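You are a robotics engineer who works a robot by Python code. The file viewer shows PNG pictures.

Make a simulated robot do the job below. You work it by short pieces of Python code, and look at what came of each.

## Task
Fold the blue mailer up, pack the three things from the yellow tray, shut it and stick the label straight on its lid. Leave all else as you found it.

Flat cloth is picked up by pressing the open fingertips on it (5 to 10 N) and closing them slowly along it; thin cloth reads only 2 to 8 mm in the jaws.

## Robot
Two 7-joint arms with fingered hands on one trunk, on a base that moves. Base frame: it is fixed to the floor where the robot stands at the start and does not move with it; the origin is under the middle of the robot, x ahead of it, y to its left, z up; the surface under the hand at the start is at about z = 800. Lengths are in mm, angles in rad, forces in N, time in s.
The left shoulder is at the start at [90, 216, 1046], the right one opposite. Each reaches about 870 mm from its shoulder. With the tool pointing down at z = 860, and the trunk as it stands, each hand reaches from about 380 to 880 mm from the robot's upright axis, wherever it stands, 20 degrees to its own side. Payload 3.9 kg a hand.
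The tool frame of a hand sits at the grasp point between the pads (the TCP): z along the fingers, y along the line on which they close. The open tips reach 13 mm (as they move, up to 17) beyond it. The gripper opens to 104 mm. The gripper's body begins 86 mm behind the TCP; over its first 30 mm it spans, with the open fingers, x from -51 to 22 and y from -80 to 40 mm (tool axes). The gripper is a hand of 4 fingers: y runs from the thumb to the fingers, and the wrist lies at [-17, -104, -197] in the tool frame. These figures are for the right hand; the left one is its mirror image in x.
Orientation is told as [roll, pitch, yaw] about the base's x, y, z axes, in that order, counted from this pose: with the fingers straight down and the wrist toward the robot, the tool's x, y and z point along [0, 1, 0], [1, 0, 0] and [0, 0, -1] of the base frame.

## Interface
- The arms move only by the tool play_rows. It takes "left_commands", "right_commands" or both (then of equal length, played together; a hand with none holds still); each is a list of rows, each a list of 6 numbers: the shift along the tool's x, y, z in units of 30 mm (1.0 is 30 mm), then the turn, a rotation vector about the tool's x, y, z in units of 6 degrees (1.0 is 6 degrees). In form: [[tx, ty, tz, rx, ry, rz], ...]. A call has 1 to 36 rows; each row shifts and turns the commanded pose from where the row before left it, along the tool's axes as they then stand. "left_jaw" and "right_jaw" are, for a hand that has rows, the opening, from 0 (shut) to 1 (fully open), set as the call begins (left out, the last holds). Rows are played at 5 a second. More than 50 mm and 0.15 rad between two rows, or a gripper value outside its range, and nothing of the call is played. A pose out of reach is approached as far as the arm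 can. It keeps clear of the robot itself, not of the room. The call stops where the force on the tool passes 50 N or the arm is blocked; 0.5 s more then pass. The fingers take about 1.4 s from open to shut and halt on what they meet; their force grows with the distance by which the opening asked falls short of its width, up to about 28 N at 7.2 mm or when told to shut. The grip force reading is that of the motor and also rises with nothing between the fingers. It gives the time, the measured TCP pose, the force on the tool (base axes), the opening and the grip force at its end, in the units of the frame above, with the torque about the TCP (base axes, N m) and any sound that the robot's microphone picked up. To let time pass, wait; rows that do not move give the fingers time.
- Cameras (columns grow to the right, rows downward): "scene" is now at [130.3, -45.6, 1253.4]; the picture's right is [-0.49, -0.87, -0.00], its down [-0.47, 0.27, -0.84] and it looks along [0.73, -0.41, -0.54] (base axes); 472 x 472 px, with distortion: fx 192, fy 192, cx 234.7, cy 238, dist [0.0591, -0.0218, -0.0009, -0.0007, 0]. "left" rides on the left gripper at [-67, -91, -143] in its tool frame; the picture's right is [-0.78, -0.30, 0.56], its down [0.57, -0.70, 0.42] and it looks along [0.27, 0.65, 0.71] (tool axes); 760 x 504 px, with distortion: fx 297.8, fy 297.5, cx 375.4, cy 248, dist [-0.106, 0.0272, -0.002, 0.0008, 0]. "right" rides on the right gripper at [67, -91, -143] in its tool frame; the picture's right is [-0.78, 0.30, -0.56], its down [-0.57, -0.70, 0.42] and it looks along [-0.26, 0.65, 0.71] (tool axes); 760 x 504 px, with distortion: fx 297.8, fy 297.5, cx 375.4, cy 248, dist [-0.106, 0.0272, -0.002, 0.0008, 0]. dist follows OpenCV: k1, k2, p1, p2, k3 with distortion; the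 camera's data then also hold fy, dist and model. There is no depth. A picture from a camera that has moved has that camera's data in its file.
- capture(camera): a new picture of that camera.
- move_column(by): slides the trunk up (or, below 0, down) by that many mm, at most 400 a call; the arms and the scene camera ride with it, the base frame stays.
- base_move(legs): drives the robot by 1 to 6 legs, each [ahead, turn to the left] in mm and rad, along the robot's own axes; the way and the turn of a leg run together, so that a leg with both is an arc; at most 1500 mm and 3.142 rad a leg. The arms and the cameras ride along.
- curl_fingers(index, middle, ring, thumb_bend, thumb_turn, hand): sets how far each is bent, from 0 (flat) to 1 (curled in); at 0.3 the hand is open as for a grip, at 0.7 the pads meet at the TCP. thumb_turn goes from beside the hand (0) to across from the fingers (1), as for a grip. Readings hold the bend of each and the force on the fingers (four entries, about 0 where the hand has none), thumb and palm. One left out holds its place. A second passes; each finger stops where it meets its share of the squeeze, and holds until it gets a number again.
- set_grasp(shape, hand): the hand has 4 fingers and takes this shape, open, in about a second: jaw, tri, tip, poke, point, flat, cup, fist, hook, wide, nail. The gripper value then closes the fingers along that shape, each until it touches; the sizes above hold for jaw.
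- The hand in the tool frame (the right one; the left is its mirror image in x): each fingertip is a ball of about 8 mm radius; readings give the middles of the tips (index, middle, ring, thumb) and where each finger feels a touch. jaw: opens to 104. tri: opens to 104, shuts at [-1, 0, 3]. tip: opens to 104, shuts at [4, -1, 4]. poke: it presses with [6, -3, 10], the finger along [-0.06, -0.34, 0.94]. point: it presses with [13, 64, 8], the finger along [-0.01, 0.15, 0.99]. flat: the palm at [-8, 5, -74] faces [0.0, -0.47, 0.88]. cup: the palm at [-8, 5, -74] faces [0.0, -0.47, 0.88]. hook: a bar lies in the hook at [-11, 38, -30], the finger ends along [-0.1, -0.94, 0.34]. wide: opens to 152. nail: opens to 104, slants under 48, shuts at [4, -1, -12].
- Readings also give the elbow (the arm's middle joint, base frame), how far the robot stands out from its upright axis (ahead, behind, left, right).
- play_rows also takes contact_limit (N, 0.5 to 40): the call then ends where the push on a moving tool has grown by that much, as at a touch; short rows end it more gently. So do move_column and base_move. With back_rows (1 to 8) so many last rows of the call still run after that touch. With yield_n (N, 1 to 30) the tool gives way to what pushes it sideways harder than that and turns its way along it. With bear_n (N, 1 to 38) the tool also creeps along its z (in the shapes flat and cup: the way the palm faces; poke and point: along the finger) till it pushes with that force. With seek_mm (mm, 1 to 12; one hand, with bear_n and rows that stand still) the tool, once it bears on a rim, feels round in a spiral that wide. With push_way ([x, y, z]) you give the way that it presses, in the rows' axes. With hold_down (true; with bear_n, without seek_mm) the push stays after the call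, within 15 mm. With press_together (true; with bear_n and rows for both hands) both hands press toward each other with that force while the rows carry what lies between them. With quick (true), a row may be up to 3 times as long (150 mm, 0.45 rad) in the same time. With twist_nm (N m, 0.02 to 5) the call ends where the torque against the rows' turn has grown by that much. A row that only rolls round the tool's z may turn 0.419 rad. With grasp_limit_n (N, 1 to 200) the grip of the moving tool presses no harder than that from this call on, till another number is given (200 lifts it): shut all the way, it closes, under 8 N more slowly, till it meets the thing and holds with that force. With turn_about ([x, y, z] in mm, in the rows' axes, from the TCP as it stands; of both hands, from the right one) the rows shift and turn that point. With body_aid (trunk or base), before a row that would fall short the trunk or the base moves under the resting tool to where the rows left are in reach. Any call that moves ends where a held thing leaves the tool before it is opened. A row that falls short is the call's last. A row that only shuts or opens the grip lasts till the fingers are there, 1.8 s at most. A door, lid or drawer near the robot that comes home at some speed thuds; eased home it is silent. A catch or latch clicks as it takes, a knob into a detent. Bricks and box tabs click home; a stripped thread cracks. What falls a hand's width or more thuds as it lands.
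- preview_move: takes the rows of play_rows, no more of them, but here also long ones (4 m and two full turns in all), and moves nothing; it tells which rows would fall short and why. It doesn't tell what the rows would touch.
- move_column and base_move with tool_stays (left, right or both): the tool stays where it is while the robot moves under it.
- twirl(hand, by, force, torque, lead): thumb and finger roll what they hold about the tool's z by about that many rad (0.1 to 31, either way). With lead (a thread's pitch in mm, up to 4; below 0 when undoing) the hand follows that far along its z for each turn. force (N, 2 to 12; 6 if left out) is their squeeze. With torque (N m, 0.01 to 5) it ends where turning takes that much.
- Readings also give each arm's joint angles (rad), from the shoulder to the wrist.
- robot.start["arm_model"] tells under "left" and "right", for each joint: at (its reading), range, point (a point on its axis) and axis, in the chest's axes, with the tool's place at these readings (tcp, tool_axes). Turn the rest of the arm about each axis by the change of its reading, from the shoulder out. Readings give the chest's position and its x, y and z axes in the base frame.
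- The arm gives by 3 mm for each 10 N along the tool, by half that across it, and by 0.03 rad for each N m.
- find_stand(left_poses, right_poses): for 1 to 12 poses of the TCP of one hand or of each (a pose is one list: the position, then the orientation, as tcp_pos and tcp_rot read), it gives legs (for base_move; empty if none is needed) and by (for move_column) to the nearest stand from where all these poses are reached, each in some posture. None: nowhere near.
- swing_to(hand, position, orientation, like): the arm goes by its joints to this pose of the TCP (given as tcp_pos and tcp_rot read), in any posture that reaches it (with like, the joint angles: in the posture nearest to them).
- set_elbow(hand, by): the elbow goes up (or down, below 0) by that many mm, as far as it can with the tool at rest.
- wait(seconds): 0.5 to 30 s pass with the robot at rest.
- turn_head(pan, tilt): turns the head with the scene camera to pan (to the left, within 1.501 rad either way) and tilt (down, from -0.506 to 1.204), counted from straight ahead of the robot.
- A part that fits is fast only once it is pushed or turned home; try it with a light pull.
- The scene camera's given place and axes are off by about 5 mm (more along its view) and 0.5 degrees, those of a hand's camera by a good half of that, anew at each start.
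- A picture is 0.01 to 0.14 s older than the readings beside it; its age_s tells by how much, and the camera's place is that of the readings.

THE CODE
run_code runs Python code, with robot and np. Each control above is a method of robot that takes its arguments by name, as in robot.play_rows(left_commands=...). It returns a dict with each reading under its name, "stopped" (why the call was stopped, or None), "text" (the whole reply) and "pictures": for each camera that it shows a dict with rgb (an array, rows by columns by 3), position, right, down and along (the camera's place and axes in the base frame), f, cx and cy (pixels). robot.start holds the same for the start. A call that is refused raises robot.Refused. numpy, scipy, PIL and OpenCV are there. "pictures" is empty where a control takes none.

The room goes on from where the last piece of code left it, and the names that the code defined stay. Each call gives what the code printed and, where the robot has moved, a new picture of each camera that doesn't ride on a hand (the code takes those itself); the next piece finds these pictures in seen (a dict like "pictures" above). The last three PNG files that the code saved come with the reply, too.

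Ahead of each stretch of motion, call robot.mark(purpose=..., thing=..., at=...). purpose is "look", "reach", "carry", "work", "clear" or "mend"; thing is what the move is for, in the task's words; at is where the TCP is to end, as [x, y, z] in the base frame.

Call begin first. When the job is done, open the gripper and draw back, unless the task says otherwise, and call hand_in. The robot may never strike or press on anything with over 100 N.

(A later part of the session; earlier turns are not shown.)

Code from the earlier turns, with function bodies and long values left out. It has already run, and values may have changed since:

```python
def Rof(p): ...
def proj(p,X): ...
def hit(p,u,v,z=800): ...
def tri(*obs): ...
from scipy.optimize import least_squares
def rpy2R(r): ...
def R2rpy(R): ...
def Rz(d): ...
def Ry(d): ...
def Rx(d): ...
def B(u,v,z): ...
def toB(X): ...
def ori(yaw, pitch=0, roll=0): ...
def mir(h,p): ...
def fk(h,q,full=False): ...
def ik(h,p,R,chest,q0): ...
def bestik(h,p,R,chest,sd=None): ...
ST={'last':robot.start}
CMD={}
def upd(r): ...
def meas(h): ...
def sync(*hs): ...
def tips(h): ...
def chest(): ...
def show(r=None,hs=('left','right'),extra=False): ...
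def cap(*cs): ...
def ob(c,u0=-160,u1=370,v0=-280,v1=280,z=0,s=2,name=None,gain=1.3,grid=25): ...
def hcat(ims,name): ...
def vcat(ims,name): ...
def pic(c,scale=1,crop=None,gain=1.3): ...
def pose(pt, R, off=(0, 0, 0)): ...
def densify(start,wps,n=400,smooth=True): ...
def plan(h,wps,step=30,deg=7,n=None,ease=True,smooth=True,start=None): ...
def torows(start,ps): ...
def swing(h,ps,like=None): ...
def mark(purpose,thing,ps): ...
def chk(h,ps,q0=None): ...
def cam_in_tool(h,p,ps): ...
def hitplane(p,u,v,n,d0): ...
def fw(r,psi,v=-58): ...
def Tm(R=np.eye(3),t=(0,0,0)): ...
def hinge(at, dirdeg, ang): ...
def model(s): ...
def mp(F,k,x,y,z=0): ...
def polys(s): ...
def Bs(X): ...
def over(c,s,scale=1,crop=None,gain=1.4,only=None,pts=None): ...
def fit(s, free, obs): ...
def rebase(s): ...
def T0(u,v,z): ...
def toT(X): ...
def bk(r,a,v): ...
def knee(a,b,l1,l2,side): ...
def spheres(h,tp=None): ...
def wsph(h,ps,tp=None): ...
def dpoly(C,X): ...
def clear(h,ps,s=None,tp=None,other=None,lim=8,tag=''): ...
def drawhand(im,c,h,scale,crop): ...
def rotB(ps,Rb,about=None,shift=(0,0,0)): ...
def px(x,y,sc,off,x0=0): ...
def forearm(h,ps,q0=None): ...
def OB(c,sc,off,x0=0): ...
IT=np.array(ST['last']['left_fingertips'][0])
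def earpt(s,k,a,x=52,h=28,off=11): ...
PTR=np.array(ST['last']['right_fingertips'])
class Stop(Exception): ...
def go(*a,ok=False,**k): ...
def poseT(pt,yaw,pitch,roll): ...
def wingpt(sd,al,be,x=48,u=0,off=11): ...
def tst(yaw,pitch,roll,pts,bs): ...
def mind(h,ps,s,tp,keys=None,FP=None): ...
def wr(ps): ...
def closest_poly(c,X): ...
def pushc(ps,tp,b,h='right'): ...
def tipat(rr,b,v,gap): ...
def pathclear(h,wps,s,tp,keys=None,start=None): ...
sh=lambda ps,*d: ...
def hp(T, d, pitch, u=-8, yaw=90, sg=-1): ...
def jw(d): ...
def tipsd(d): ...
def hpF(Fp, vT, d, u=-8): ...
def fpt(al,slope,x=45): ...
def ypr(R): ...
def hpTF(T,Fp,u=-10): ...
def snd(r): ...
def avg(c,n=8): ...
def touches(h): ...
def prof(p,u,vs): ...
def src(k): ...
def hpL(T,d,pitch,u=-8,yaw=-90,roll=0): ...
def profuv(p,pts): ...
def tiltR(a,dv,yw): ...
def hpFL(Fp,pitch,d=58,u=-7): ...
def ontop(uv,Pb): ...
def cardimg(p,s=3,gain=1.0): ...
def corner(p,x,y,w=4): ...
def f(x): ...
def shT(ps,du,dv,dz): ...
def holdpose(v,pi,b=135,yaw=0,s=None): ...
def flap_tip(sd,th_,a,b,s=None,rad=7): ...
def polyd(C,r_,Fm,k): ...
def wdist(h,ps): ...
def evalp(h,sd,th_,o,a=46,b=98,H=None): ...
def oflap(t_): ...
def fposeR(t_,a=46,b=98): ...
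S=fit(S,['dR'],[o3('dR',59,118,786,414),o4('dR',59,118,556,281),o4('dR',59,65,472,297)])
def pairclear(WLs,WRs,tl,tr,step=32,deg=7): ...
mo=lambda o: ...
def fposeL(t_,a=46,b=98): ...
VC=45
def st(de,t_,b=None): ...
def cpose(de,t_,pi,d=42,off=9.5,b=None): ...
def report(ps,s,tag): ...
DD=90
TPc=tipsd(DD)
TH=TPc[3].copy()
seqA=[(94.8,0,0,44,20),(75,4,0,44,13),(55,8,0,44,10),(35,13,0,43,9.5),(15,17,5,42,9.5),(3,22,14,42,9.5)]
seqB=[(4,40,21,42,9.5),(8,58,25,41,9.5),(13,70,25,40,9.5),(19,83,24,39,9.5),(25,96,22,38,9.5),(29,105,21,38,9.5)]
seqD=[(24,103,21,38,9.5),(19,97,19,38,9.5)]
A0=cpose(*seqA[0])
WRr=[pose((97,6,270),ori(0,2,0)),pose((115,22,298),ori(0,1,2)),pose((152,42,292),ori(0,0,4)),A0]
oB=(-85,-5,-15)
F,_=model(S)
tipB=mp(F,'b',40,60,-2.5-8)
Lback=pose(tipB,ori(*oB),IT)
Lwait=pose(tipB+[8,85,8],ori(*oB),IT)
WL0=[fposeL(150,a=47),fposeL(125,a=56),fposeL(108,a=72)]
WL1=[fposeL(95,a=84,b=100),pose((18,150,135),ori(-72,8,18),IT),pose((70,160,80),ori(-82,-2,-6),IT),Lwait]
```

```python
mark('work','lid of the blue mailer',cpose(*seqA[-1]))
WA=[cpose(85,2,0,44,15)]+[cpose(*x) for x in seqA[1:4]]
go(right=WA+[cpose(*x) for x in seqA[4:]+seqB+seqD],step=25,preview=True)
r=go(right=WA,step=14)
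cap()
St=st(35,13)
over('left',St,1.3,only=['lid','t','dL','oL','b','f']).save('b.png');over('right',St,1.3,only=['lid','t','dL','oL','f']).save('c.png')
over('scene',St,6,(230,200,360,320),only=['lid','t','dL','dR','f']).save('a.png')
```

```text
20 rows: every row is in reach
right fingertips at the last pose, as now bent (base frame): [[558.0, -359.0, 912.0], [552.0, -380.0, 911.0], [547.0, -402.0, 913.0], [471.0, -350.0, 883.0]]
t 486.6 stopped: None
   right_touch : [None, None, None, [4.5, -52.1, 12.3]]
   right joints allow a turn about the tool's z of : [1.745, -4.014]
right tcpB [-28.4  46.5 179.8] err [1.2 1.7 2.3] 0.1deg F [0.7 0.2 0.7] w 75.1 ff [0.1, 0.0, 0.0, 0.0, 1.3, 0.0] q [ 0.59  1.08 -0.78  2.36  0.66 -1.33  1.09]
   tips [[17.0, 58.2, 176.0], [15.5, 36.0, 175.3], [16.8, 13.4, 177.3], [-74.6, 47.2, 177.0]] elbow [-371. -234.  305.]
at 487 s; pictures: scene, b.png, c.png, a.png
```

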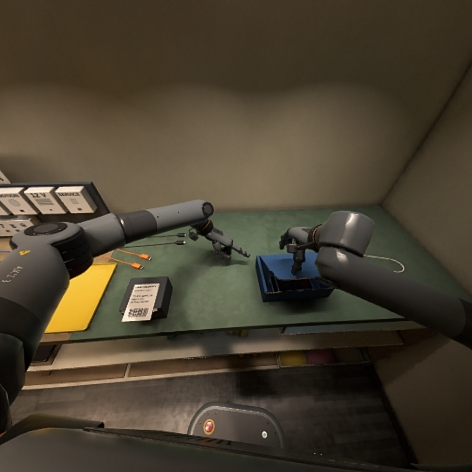

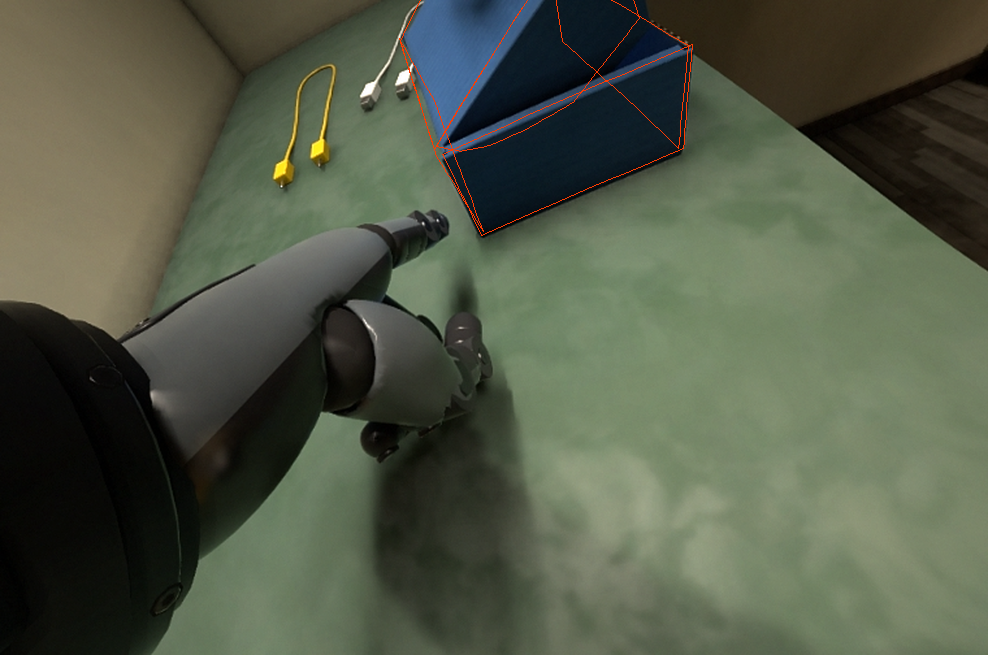

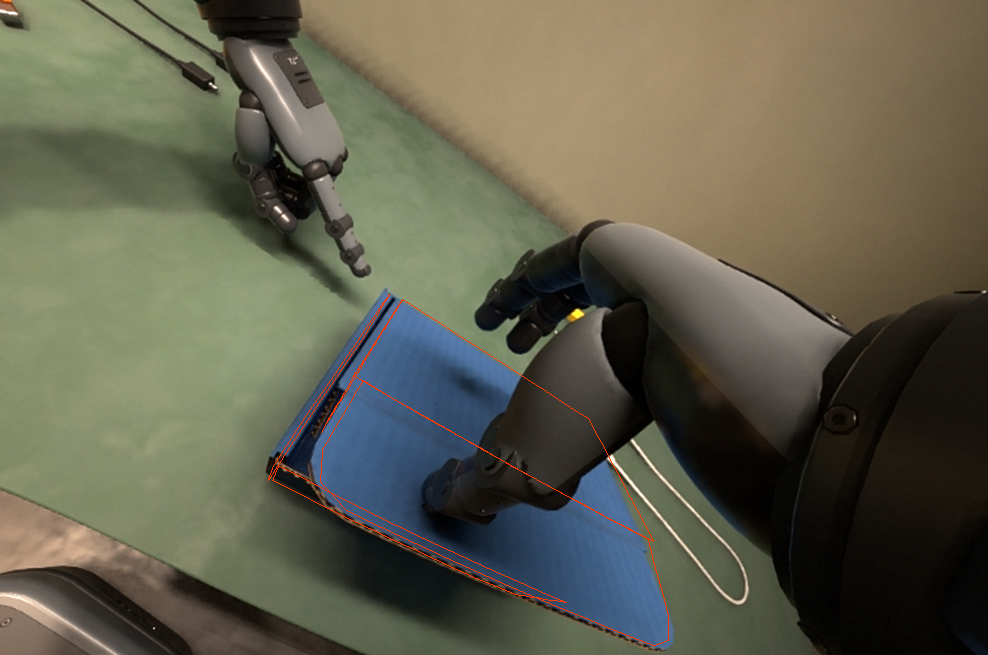

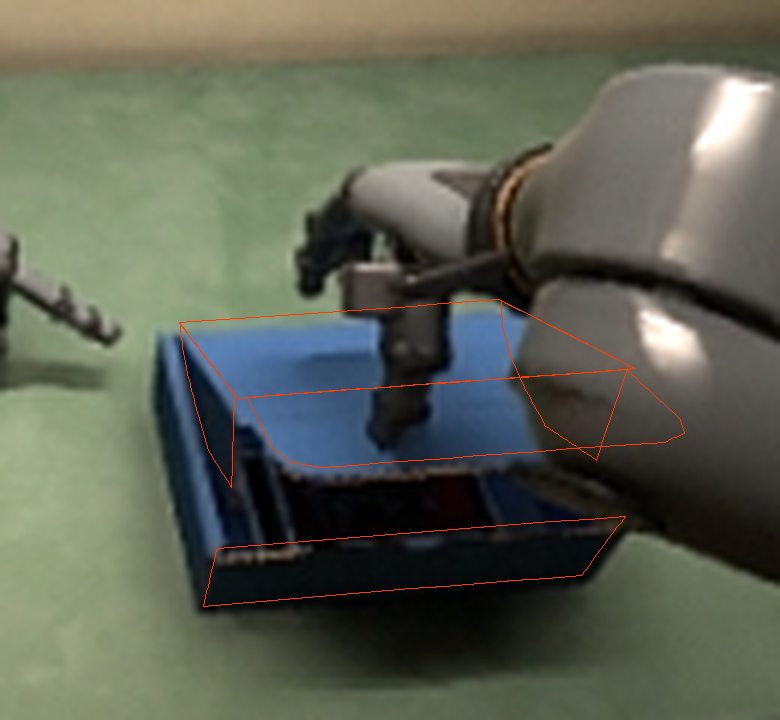

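```python
PRb=avg('right',5);PLb=avg('left',5)
pic(PRb,4,(190,200,400,420),1.6).save('a.png')
pic(PRb,4,(400,330,560,504),1.6).save('b.png')
pic(PLb,4,(290,0,550,200),2.0).save('c.png')
```

```text
at 487 s; pictures: a.png, b.png, c.png
```

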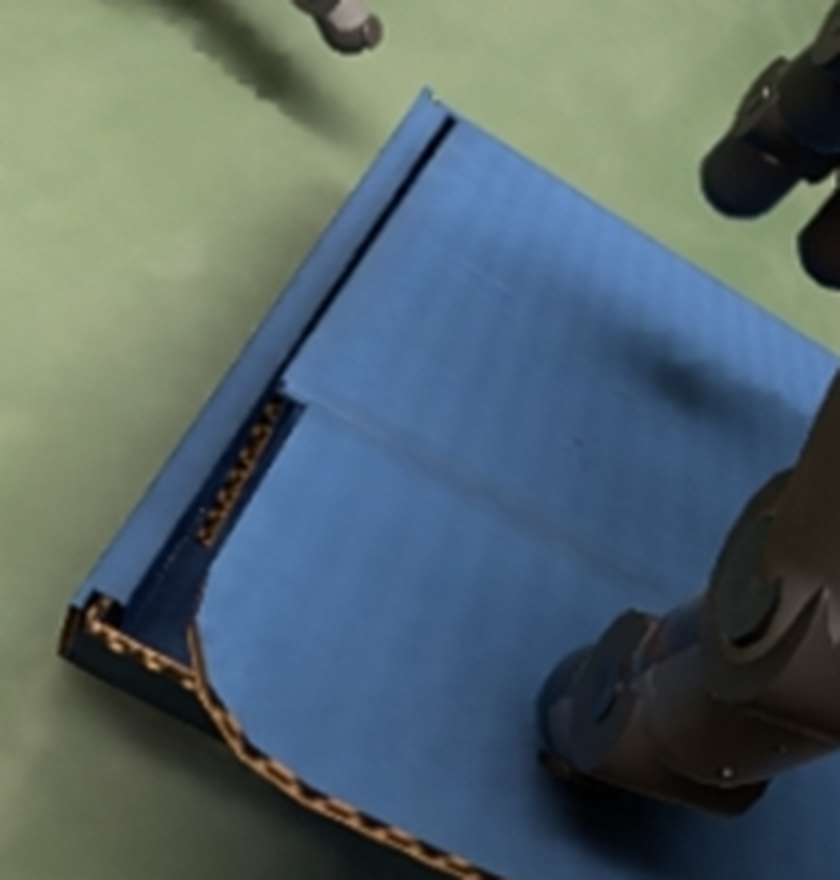

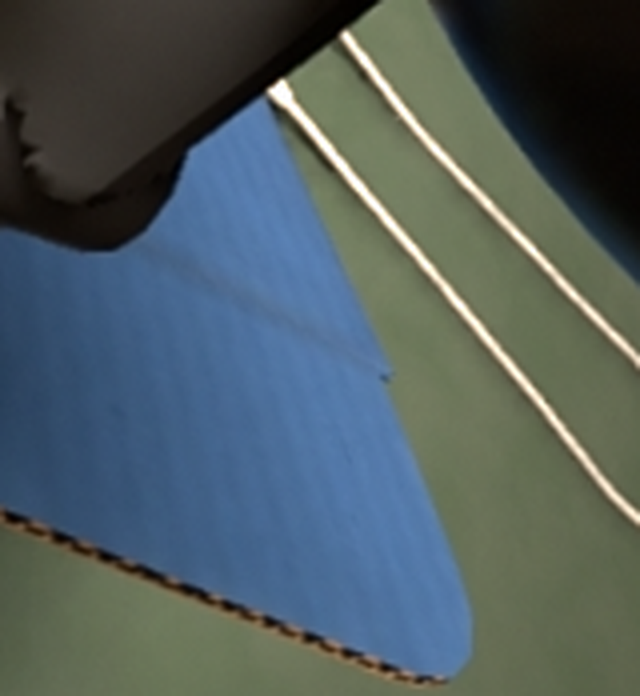

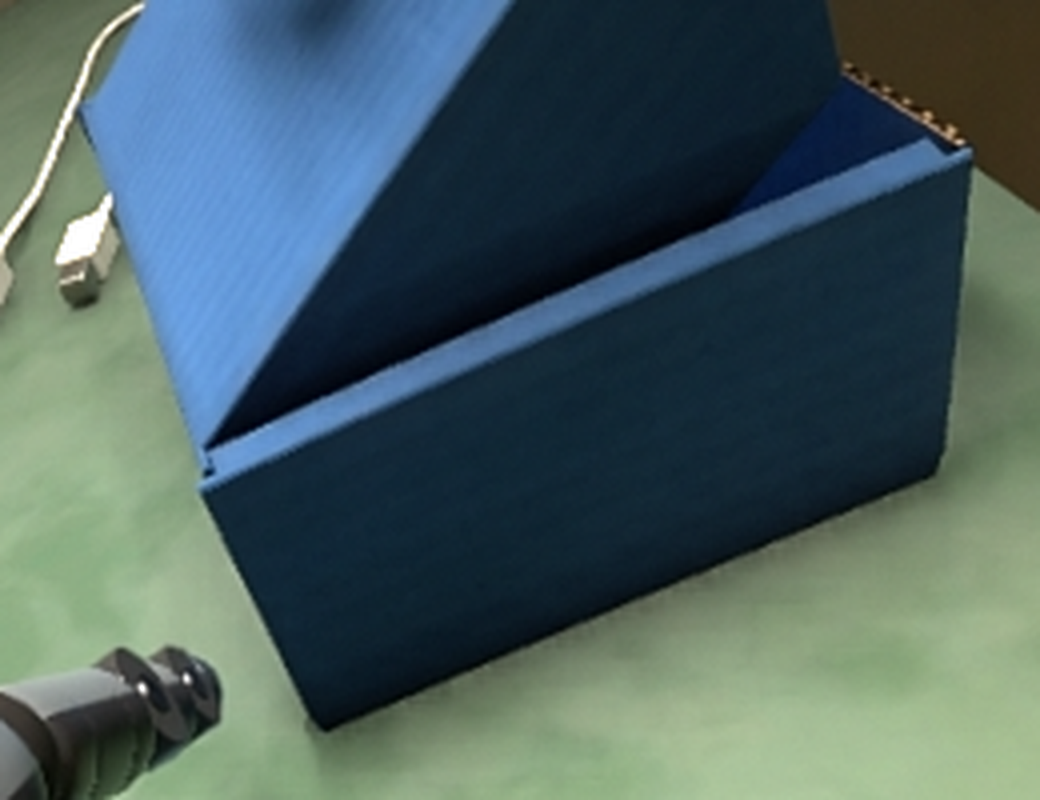

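```python
def fit2(s,free,obs):
    def f(x):
        t=dict(s);t.update(zip(free,x));F,_=model(t)
        return np.concatenate([proj(c,Bs(mp(F,k,*p)))[0]-q for c,k,p,q in obs])
    r_=least_squares(f,[s.get(k,0) for k in free]);t=dict(s);t.update({k:round(float(v),1) for k,v in zip(free,r_.x)})
    print({k:t[k] for k in free},'delta %.1f'%(180-t['b']-t['lid']),'res',r_.fun.round(1));return t
def O2(c,sc,off): return lambda k,p,x,y:(c,k,p,np.array(px(x,y,sc,off)))
a_=O2(PRb,4,(190,200));b_=O2(PRb,4,(400,330));c_=O2(PLb,4,(290,0))
F,_=model(st(35,13));print(mp(F,'lid',143.5,102,-2.5),mp(F,'oL',68.5,75.5,-2.5),mp(F,'oL',0,75.5,-2.5))
obs=[a_('t',(0,97,-2.5),306,403),b_('t',(0,-97,-2.5),385,377),a_('t',(62,79,-2.5),250,750),b_('t',(62,-79,-2.5),446,677),a_('lid',(0,103,-2.5),455,120),
 a_('oL',(70,75.5,-2),73,598),a_('oL',(70,-75.5,-2),427,89),c_('oL',(70,75.5,-2),971,152),c_('oL',(70,-75.5,-2),201,487),c_('oL',(-2,-75.5,-2),325,729),c_('oL',(-2,75.5,-2),940,472)]
Sx=fit2(st(35,13),['u','v','yaw','b','lid','t'],obs)
```

```text
[-36.9 102.  152.1] [-75.5 115.5  68.5] [-75.5 115.5  -0. ]
{'u': 1.7, 'v': 4.3, 'yaw': -0.4, 'b': 92.6, 'lid': 53.9, 't': 0.4} delta 33.5 res [ 0.2 -2.  -3.3 -0.5  6.7  2.1 -0.8  3.4  0.9 -0.2 -3.4  0.3 -0.2 -1.1  2.1 -1.  -2.2  1.1 -1.   5.1  2.   3.4]
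at 487 s; pictures: none, as the robot has not moved
```

```python
S['u']=1.0
seqA2=[(20,5,3,43,10,91.5),(9,8,8,43,10,91.5),(1.5,12,13,43,10,91.5)]
seqB=[(1.5,30,19,43,10,91),(3,50,26,43,10,90),(6,68,29,42,10,89),(10,78,29,42,10,88.5)]
seqC=[(15,85,28,41,10,88),(21,92,25,40,10,88),(26,99,23,39,9.5,88),(29.5,106,21,38,9.5,88)]
for x in seqA2+seqB+seqC:
    s_=st(x[0],x[1],x[5]);report(cpose(*x),s_,x[:3]);F,_=model(s_)
    W_=mp(F,'f',67.5,0,-2.5);q=np.linalg.inv(F['t'])@np.r_[W_,1];print('      wall edge in tuck frame d %.1f gap %.1f'%(q[0],q[2]),'tip',mp(F,'t',62,0,-2.5).round())
Lback=pose((87,58,40),ori(*oB),IT)
mark('work','lid of the blue mailer',cpose(*seqA2[-1]))
r=go(right=[cpose(*x) for x in seqA2],left=[sh(Lback,4,30,3),Lback],step=12)
cap()
St=st(1.5,12,91.5)
over('left',St,1.3,only=['lid','t','oL','b','f']).save('b.png');over('right',St,1.3,only=['lid','t','oL','f']).save('c.png')
pic('scene',6,(230,200,360,320)).save('a.png')
```

```text
(20, 5, 3) [-56.  45. 143.] ['t:thumb -0', 'lid:middle2 29', 't:middle2 46', 'f:thumb 66', 'lid:thumb 35'] zmin 130 w 302
      wall edge in tuck frame d 0.7 gap 51.6 tip [-121.    0.  136.]
(9, 8, 8) [-68.  45. 110.] ['t:thumb -1', 'lid:middle2 18', 't:middle2 41', 'f:thumb 41', 'lid:thumb 35'] zmin 93 w 295
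      wall edge in tuck frame d 6.8 gap 23.1 tip [-131.    0.   94.]
(1.5, 12, 13) [-72.  45.  86.] ['t:thumb -1', 'lid:middle2 11', 't:index2 39', 'f:thumb 31', 'lid:thumb 35'] zmin 66 w 299
      wall edge in tuck frame d 6.1 gap 3.2 tip [-132.    0.   63.]
(1.5, 30, 19) [-71.  45.  77.] ['t:thumb -0', 'lid:middle2 6', 't:index2 36', 'f:thumb 29', 'lid:thumb 35'] zmin 52 w 303
      wall edge in tuck frame d 7.4 gap 0.9 tip [-126.    0.   44.]
(3, 50, 26) [-66.  45.  73.] ['t:thumb -0', 'lid:middle2 5', 't:index2 38', 'f:thumb 22', 'lid:thumb 33'] zmin 43 w 312
      wall edge in tuck frame d 10.9 gap 0.1 tip [-113.    0.   32.]
(6, 68, 29) [-57.  45.  75.] ['t:thumb -0', 'lid:middle2 4', 't:index2 43', 'f:thumb 12', 'lid:thumb 28'] zmin 43 w 319
      wall edge in tuck frame d 18.0 gap -0.8 tip [-98.   0.  29.]
(10, 78, 29) [-52.  45.  82.] ['t:thumb -1', 'lid:middle2 5', 't:index2 45', 'f:thumb 6', 'lid:thumb 26'] zmin 50 w 318
      wall edge in tuck frame d 27.8 gap -0.8 tip [-91.   0.  36.]
(15, 85, 28) [-47.  45.  93.] ['t:thumb -0', 'lid:middle2 9', 't:index2 47', 'f:thumb 1', 'lid:thumb 24'] zmin 62 w 312
      wall edge in tuck frame d 40.3 gap -0.7 tip [-85.   0.  48.]
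(21, 92, 25) [-40.  45. 106.] ['t:thumb -1', 'lid:middle2 12', 't:index2 50', 'f:thumb 9', 'lid:thumb 22'] zmin 77 w 308
      wall edge in tuck frame d 55.3 gap -1.1 tip [-80.   0.  62.]
(26, 99, 23) [-32.  45. 116.] ['t:thumb -1', 'lid:middle2 16', 't:palm 51', 'f:thumb 20', 'lid:thumb 19'] zmin 88 w 308
      wall edge in tuck frame d 67.7 gap -4.5 tip [-73.   0.  72.]
(29.5, 106, 21) [-25.  45. 122.] ['t:thumb -1', 'lid:middle2 18', 't:palm 50', 'f:thumb 28', 'lid:thumb 15'] zmin 96 w 311
      wall edge in tuck frame d 75.8 gap -10.8 tip [-65.   0.  79.]
t 489.3 stopped: None
   right_touch : [None, None, None, [1.8, -52.8, 12.4]]
   left joints allow a turn about the tool's z of : [0.349, -2.618]
   right joints allow a turn about the tool's z of : [1.571, -1.047]
left tcpB [ 87.2 154.9  21.1] err [-1.6 -1.6  0.6] 0.2deg F [ 0.5 -0.7 -0.3] w 57.1 ff [0.1, 0.0, 0.0, 0.0, 0.1, 0.0] q [ 1.18  0.55 -1.33  1.12  1.94 -0.96 -0.64]
   tips [[85.3, 54.7, 42.3], [107.2, 166.7, 55.4], [124.1, 171.3, 56.6], [86.0, 128.5, 38.2]] elbow [-96. 472. 342.]
right tcpB [-68.3  45.1  88.9] err [3.2 0.3 2.6] 0.2deg F [-0.5 -0.   2.1] w 74.2 ff [0.1, 0.0, 0.1, 0.0, 3.1, 0.1] q [ 0.2   1.09 -0.93  2.36 -0.04 -1.    1.26]
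   tips [[-23.2, 56.8, 95.2], [-24.5, 34.6, 94.2], [-23.7, 12.0, 96.5], [-112.3, 44.0, 75.9]] elbow [-459. -229.  265.]
at 489 s; pictures: scene, b.png, c.png, a.png
```

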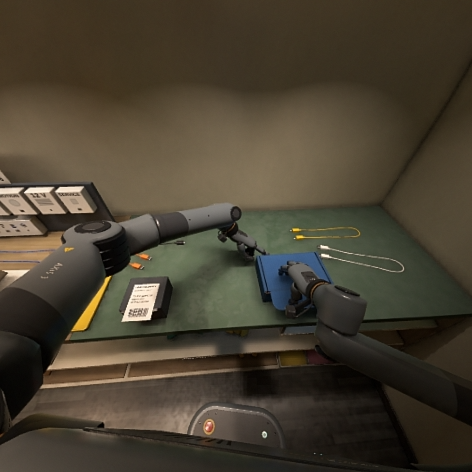

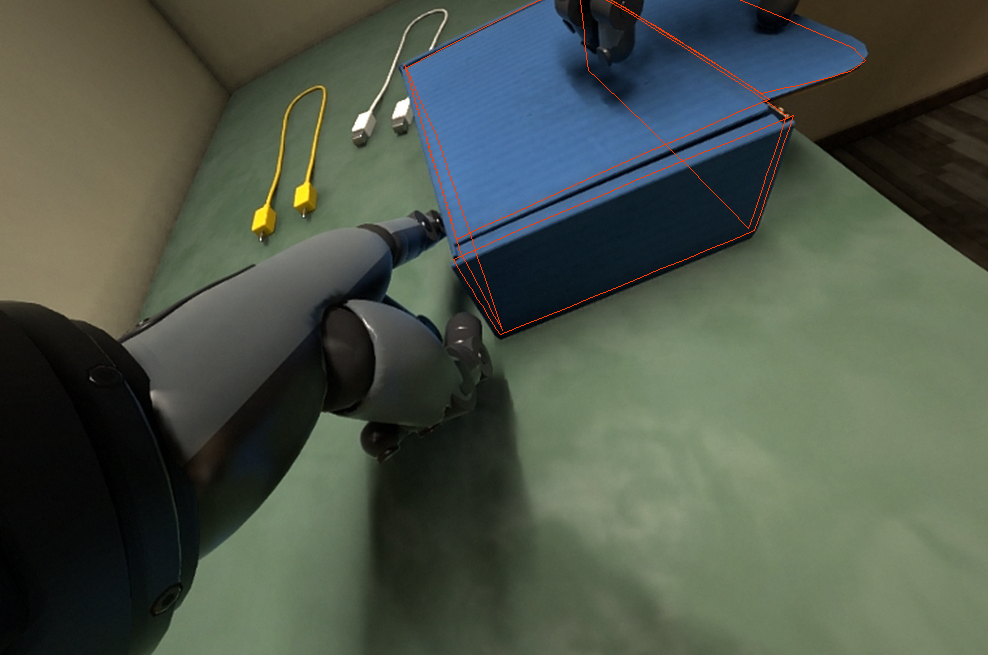

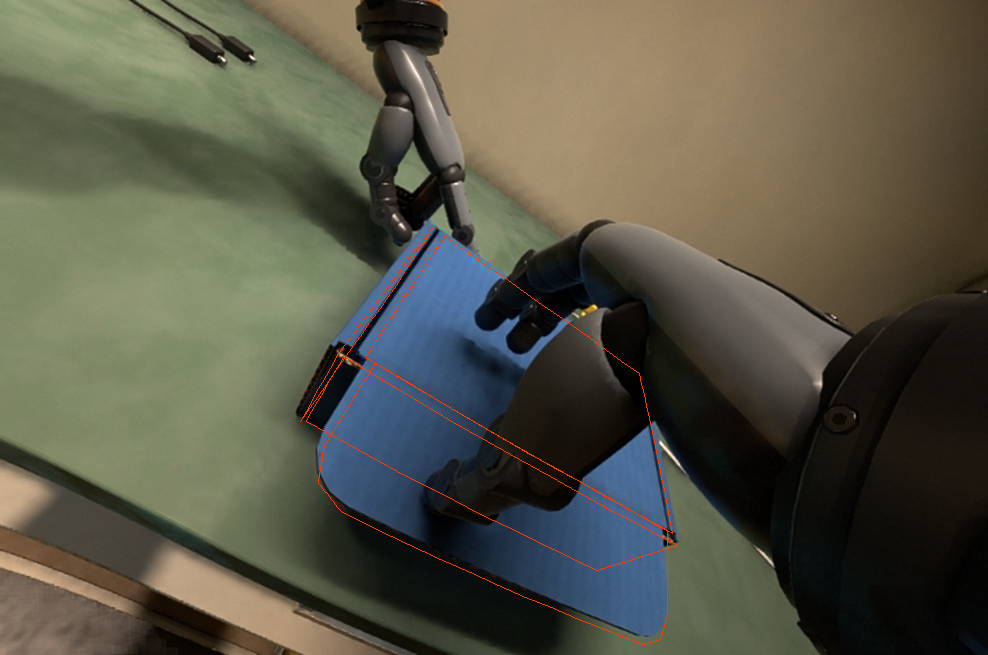

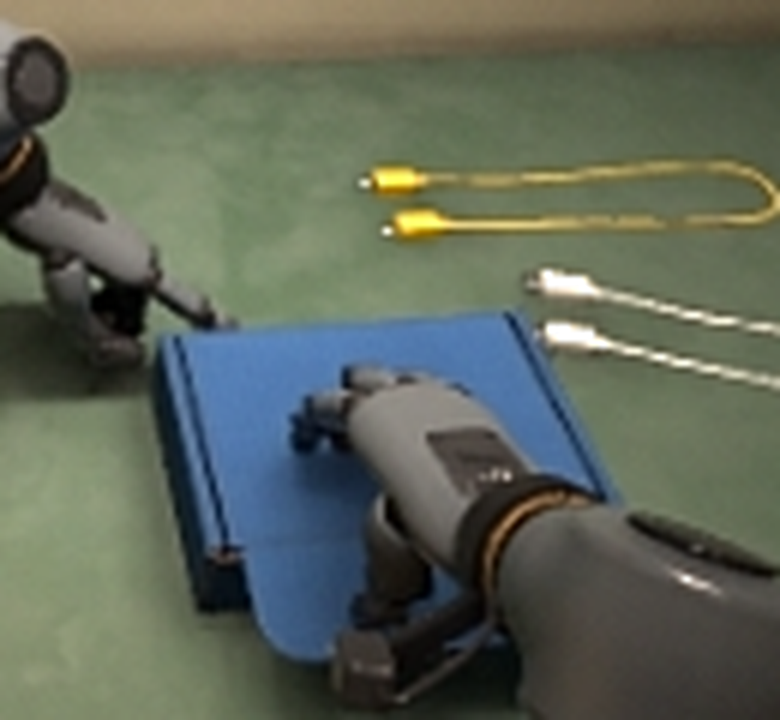

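```python
sync('right')
mark('work','tuck flap of the blue mailer',cpose(*seqB[-1]))
r=go(right=[cpose(*x) for x in seqB],step=6,deg=4,hold=1);show(None,('left',))
cap()
St=st(10,78,88.5)
over('left',St,2.6,(380,0,760,300),only=['lid','t','oL','f']).save('b.png');over('right',St,1.3,only=['lid','t','oL','f']).save('c.png')
pic('left',2.6,(380,0,760,300),2.0).save('a.png')
```

```text
t 491.8 stopped: None
   left_touch : [[-23.1, 98.8, -29.0], None, None, None]
   right_touch : [None, None, None, [-5.3, -50.6, 10.9]]
   right joints allow a turn about the tool's z of : [1.92, -5.934]
right tcpB [-55.4  45.7  81.9] err [-3.5  0.9  0.2] 0.5deg F [-4.6  0.9  3.3] w 72.5 ff [0.1, 0.0, 0.0, 0.0, 5.7, 0.0] q [ 0.    1.   -0.87  2.22 -0.57 -0.76  1.46]
   tips [[-13.8, 57.6, 100.3], [-14.7, 35.4, 98.9], [-14.4, 12.8, 101.2], [-95.1, 47.6, 58.1]] elbow [-502. -208.  236.]
left tcpB [ 90.4 156.   20.9] err [ 1.6 -0.5  0.4] 0.8deg F [ 4.6 -1.3 -1. ] w 61.0 ff [5.1, 0.0, 0.0, 0.1, 0.0, 0.1] q [ 1.19  0.56 -1.33  1.12  1.93 -0.96 -0.62]
   tips [[92.3, 52.7, 44.8], [110.2, 168.0, 55.2], [127.1, 172.9, 56.4], [89.7, 129.5, 37.9]] elbow [-96. 470. 340.]
at 492 s; pictures: scene, b.png, c.png, a.png
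```

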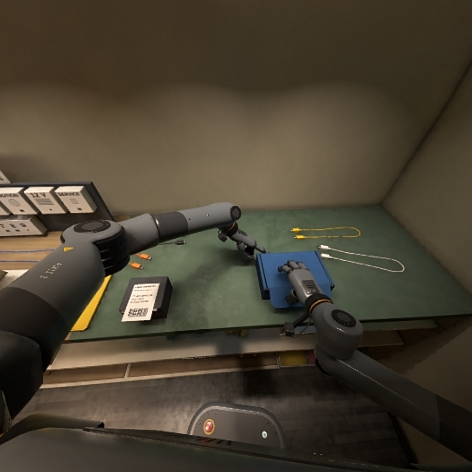

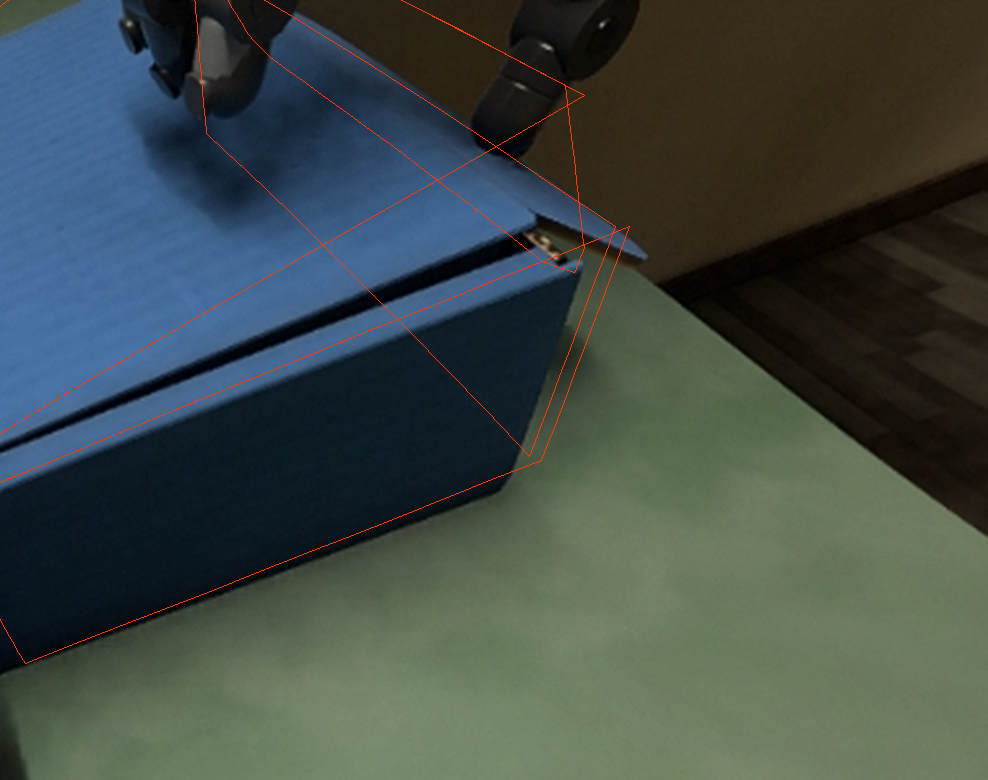

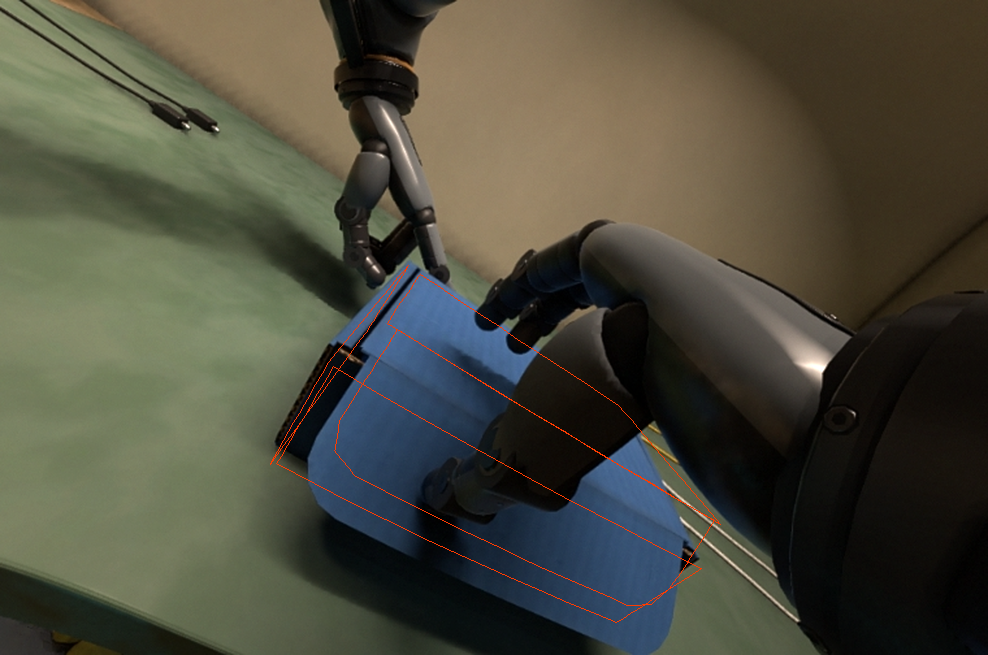

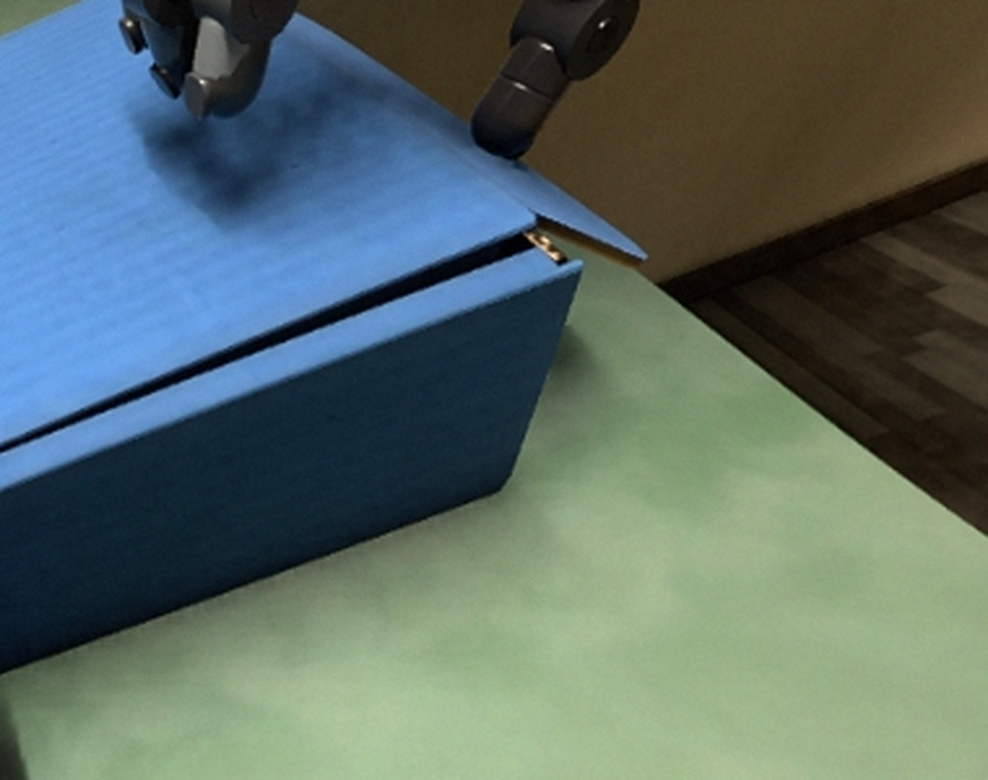

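```python
PRb=avg('right',5);PLb=avg('left',5)
pic(PRb,4,(200,190,400,440),2.2).save('a.png')
pic(PRb,4,(420,350,570,504),2.2).save('b.png')
pic(PLb,3.2,(290,0,660,280),2.0).save('c.png')
print(ST['last']['right_fingertips'],ST['last']['left_fingertips'])
```

```text
[[11.4, 45.4, 4.7], [-10.8, 43.9, 3.8], [-33.2, 45.2, 0.2], [1.8, -46.2, 2.0]] [[-16.7, 100.3, -30.0], [11.7, -13.1, -37.5], [28.2, -16.3, -42.8], [-8.2, 24.6, -17.8]]
at 492 s; pictures: a.png, b.png, c.png
```

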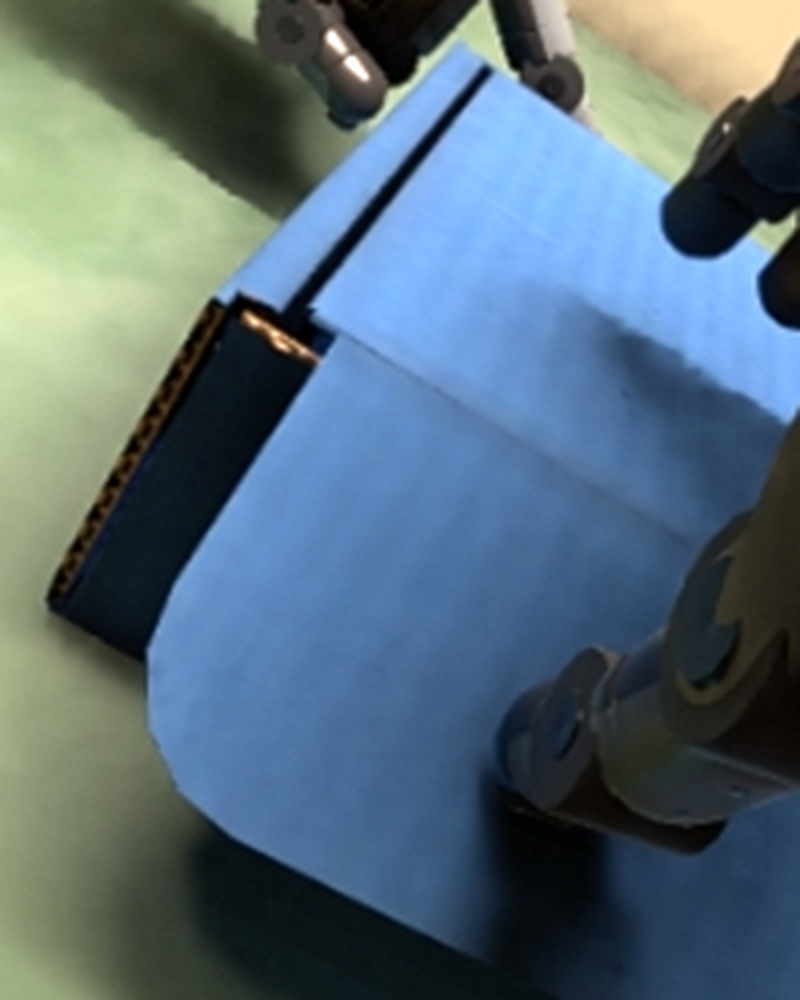

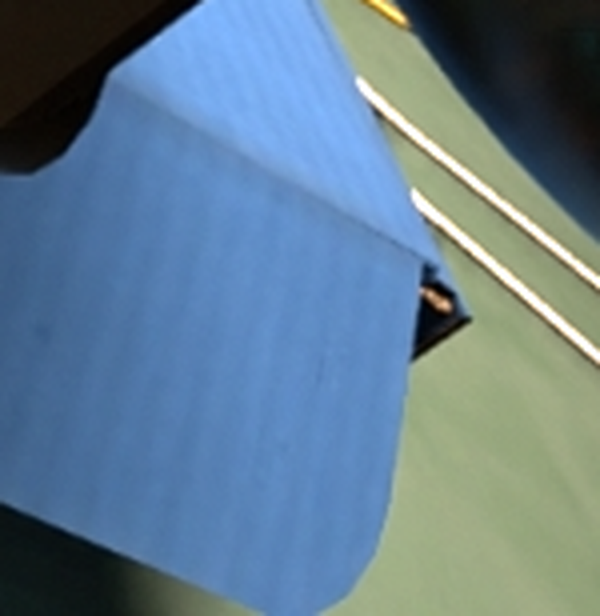

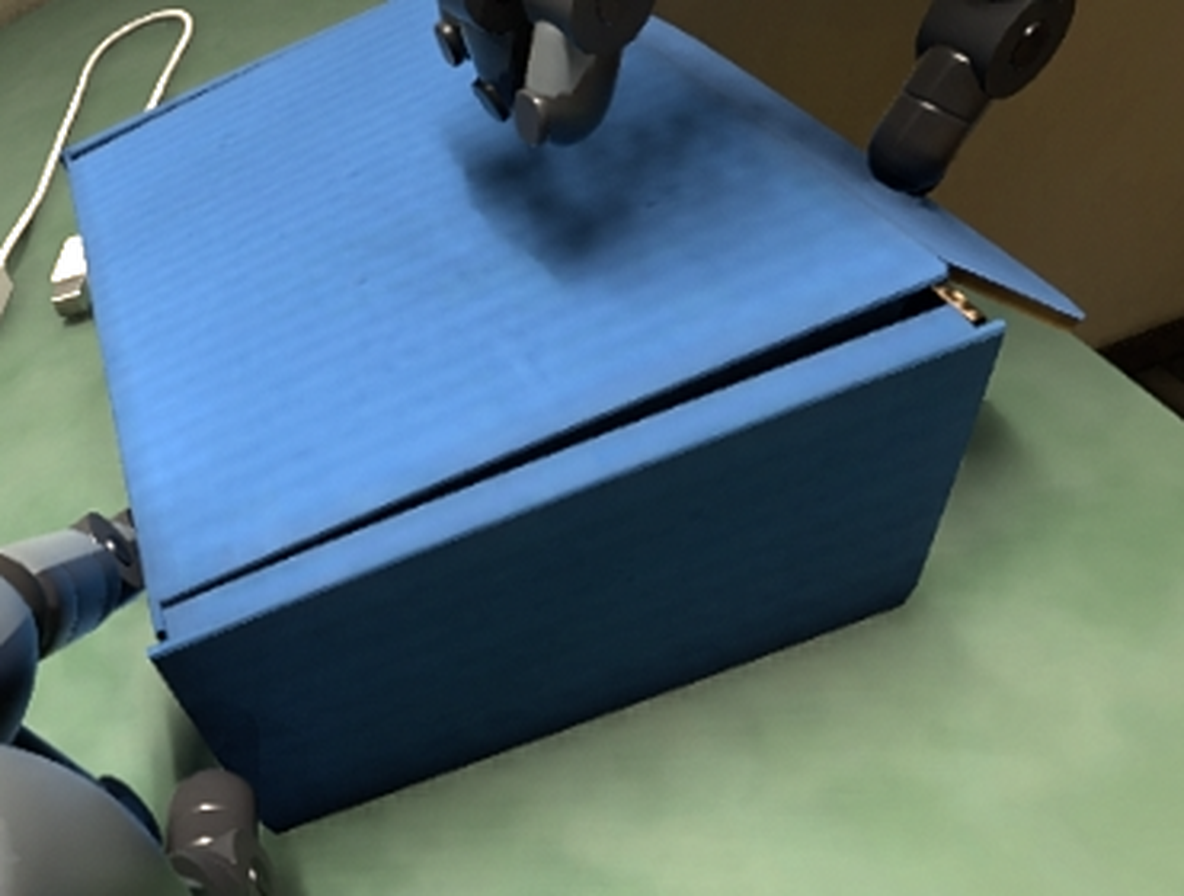

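```python
a_=O2(PRb,4,(200,190));b_=O2(PRb,4,(420,350));c_=O2(PLb,3.2,(290,0))
obs=[a_('t',(0,97,-2.5),338,335),b_('t',(0,-97,-2.5),422,262),a_('t',(62,79,-2.5),228,835),a_('t',(44,97,-2.5),172,590),a_('lid',(0,102,-2.5),492,68),a_('lid',(143.5,102,-2.5),312,314),
 a_('oL',(70,75.5,-0.5),215,297),a_('oL',(70,-75.5,-0.5),462,43),a_('oL',(-2,75.5,-0.5),47,605),b_('oR',(70,-75.5,-0.5),471,320),
 c_('oL',(70,75.5,-0.5),1004,325),c_('oL',(70,-75.5,-0.5),149,654),c_('oL',(-2,-75.5,-0.5),278,832),c_('oL',(-2,75.5,-0.5),908,600),c_('lid',(143.5,102,-2.5),947,265),c_('oR',(70,75.5,-0.5),62,152)]
Sx=fit2(st(3,45,91),['u','v','yaw','b','lid','t'],obs)
Sx=fit2(Sx,['u','v','yaw','b','lid','t','z','ry'],obs)
F,_=model(Sx);m=meas('right');q=toB(m[0]+m[1]@np.array([-5.3,-50.6,10.9]));print(q,np.linalg.inv(F['t'])@np.r_[q,1]);print(mp(F,'t',0,45,0),mp(F,'f',67.5,-45,-2.5),mp(F,'b',44,52,-2.5))
over(PLb,Sx,2.6,(380,0,760,300),only=['lid','t','oL','f']).save('b.png');over(PRb,Sx,1.3,only=['lid','t','oL','f']).save('c.png')
```

```text
{'u': 10.3, 'v': 1.4, 'yaw': -1.3, 'b': 92.2, 'lid': 86.9, 't': 22.7} delta 0.9 res [ 0.8  0.6 -0.4  0.  -0.8 -4.1 -1.3  2.2  3.   0.3  0.3  0.1  2.7 -1.   1.7 -0.6 -0.9  2.   0.7 -1.9  2.4 -4.7 -1.9 -1.5 -1.4  2.5  1.3  1.2  2.1  0.4 -2.1
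 -0.7]
{'u': 10.3, 'v': 1.2, 'yaw': -1.4, 'b': 92.2, 'lid': 86.3, 't': 23.4, 'z': -1.4, 'ry': -0.0} delta 1.5 res [ 1.   0.7 -0.2  0.3 -0.7 -4.  -1.1  2.3  2.6  1.6  0.6  0.2  2.   0.8  1.3  0.6 -1.3  3.3 -0.5 -0.6  1.2 -2.4 -1.2 -0.4 -1.1  3.   0.6  2.4  1.6  0.4 -1.3
  0.4]
[-94.4  41.2  47.8] [39.1 37.4  8.6  1. ]
[-61.1  48.   70.3] [-65.8  48.1  66. ] [85.9 51.4 42.7]
at 492 s; pictures: b.png, c.png
```

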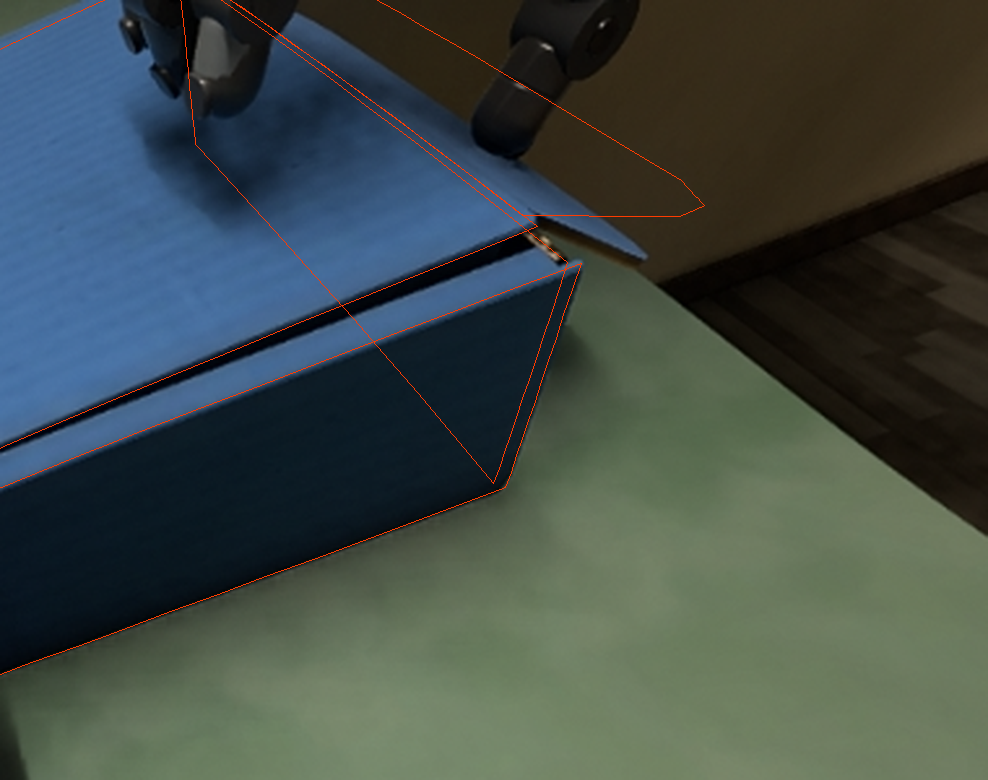

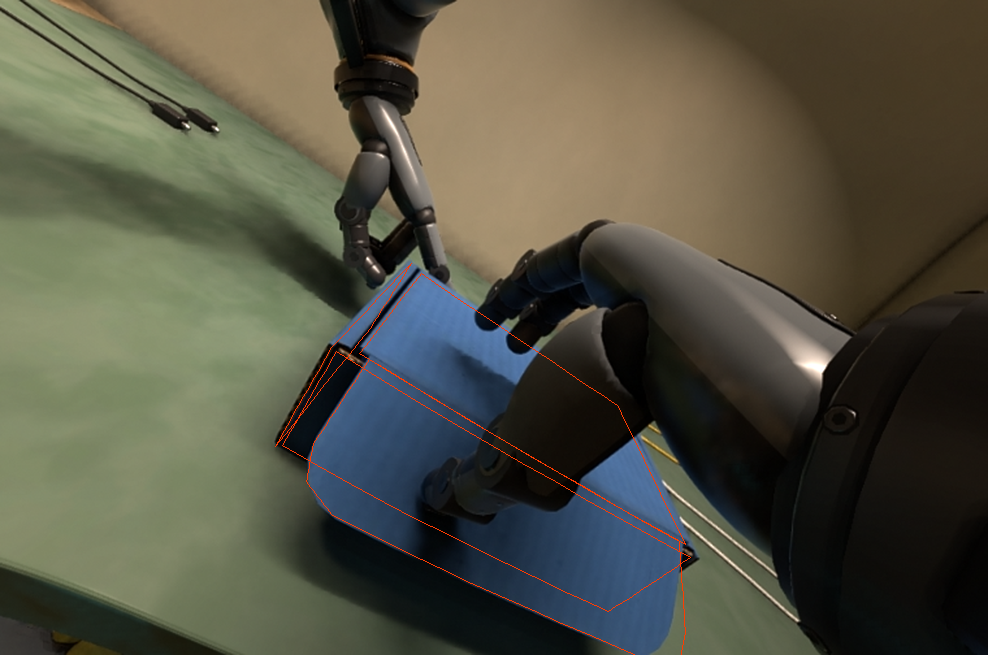

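```python
obs2=obs+[c_('t',(52,95,-2.5),1084,315)]*2
Sx=fit2(st(2,42,91),['u','v','yaw','b','lid','t'],obs2)
S.update(u=13,v=1.3,yaw=-1.3)
seqB2=[(2.5,55,30,41,9,92),(4,70,31,41,9,92),(7,80,31,41,9,91.5)]
for x in seqB2: report(cpose(*x),st(x[0],x[1],x[5]),x[:3]);print(toB(cpose(*x)[0]+cpose(*x)[1]@TH))
print(toB(CMD['right'][0]+CMD['right'][1]@TH))
r=go(right=[cpose(*x) for x in seqB2],step=4,deg=4,hold=1,ease=False);show(None,('left',))
PRb=avg('right',4);PLb=avg('left',4)
St=st(7,80,91.5)
over(PLb,St,2.6,(380,0,760,300),only=['lid','t','oL','f']).save('b.png');over(PRb,St,1.3,only=['lid','t','oL','f']).save('c.png')
pic(PLb,3.2,(290,0,660,280),2.0).save('a.png')
```

```text
{'u': 10.4, 'v': 1.2, 'yaw': -1.2, 'b': 90.5, 'lid': 88.3, 't': 38.2} delta 1.2 res [ 2.5 -0.7 -0.6 -2.2 -4.  -4.  -1.8  5.5  3.5 -0.2  2.7 -2.   3.2 -0.5  1.8 -0.6 -0.4  2.4  0.9 -2.1  2.1 -5.2 -1.8 -1.7 -1.3  2.4  1.2  0.7 -1.5  0.1 -2.4
 -0.6  2.4  1.3  2.4  1.3]
(2.5, 55, 30) [-53.  48.  72.] ['t:thumb -2', 'lid:middle2 8', 't:index2 40', 'f:thumb 20', 'lid:thumb 30'] zmin 39 w 325
[-90.3  48.7  47.2]
(4, 70, 31) [-46.  48.  69.] ['t:thumb -2', 'lid:middle2 4', 't:index2 45', 'f:thumb 12', 'lid:thumb 26'] zmin 36 w 333
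[-82.9  48.5  44.2]
(7, 80, 31) [-40.  48.  74.] ['t:thumb -1', 'lid:middle2 4', 't:index2 48', 'f:thumb 6', 'lid:thumb 23'] zmin 41 w 333
[-77.3  48.4  48.9]
[-90.   45.   57.7]
t 494.0 stopped: None
   left_touch : [[-22.6, 95.5, -23.2], None, None, None]
   right_touch : [None, None, None, [0.3, -47.3, 7.9]]
   right joints allow a turn about the tool's z of : [1.92, -5.934]
right tcpB [-45.5  48.3  75.2] err [-5.5  0.1  1. ] 0.9deg F [-7.3 -1.6  6.8] w 75.3 ff [0.0, 0.1, 0.0, 0.1, 10.3, 0.0] q [ 0.01  0.95 -0.87  2.16 -0.62 -0.73  1.47]
   tips [[-4.3, 60.2, 94.6], [-5.2, 38.0, 93.4], [-5.0, 15.4, 95.9], [-87.4, 48.5, 48.9]] elbow [-495. -200.  224.]
left tcpB [ 91.2 155.6  22.8] err [ 2.5 -0.9  2.3] 1.2deg F [ 6.  -1.4  1.4] w 55.7 ff [6.5, 0.0, 0.1, 0.0, 0.0, 0.0] q [ 1.18  0.56 -1.33  1.13  1.93 -0.95 -0.62]
   tips [[91.6, 56.7, 42.1], [110.9, 168.0, 57.0], [127.8, 172.9, 58.2], [90.7, 129.2, 39.9]] elbow [-94. 474. 342.]
at 494 s; pictures: scene, b.png, c.png, a.png
```

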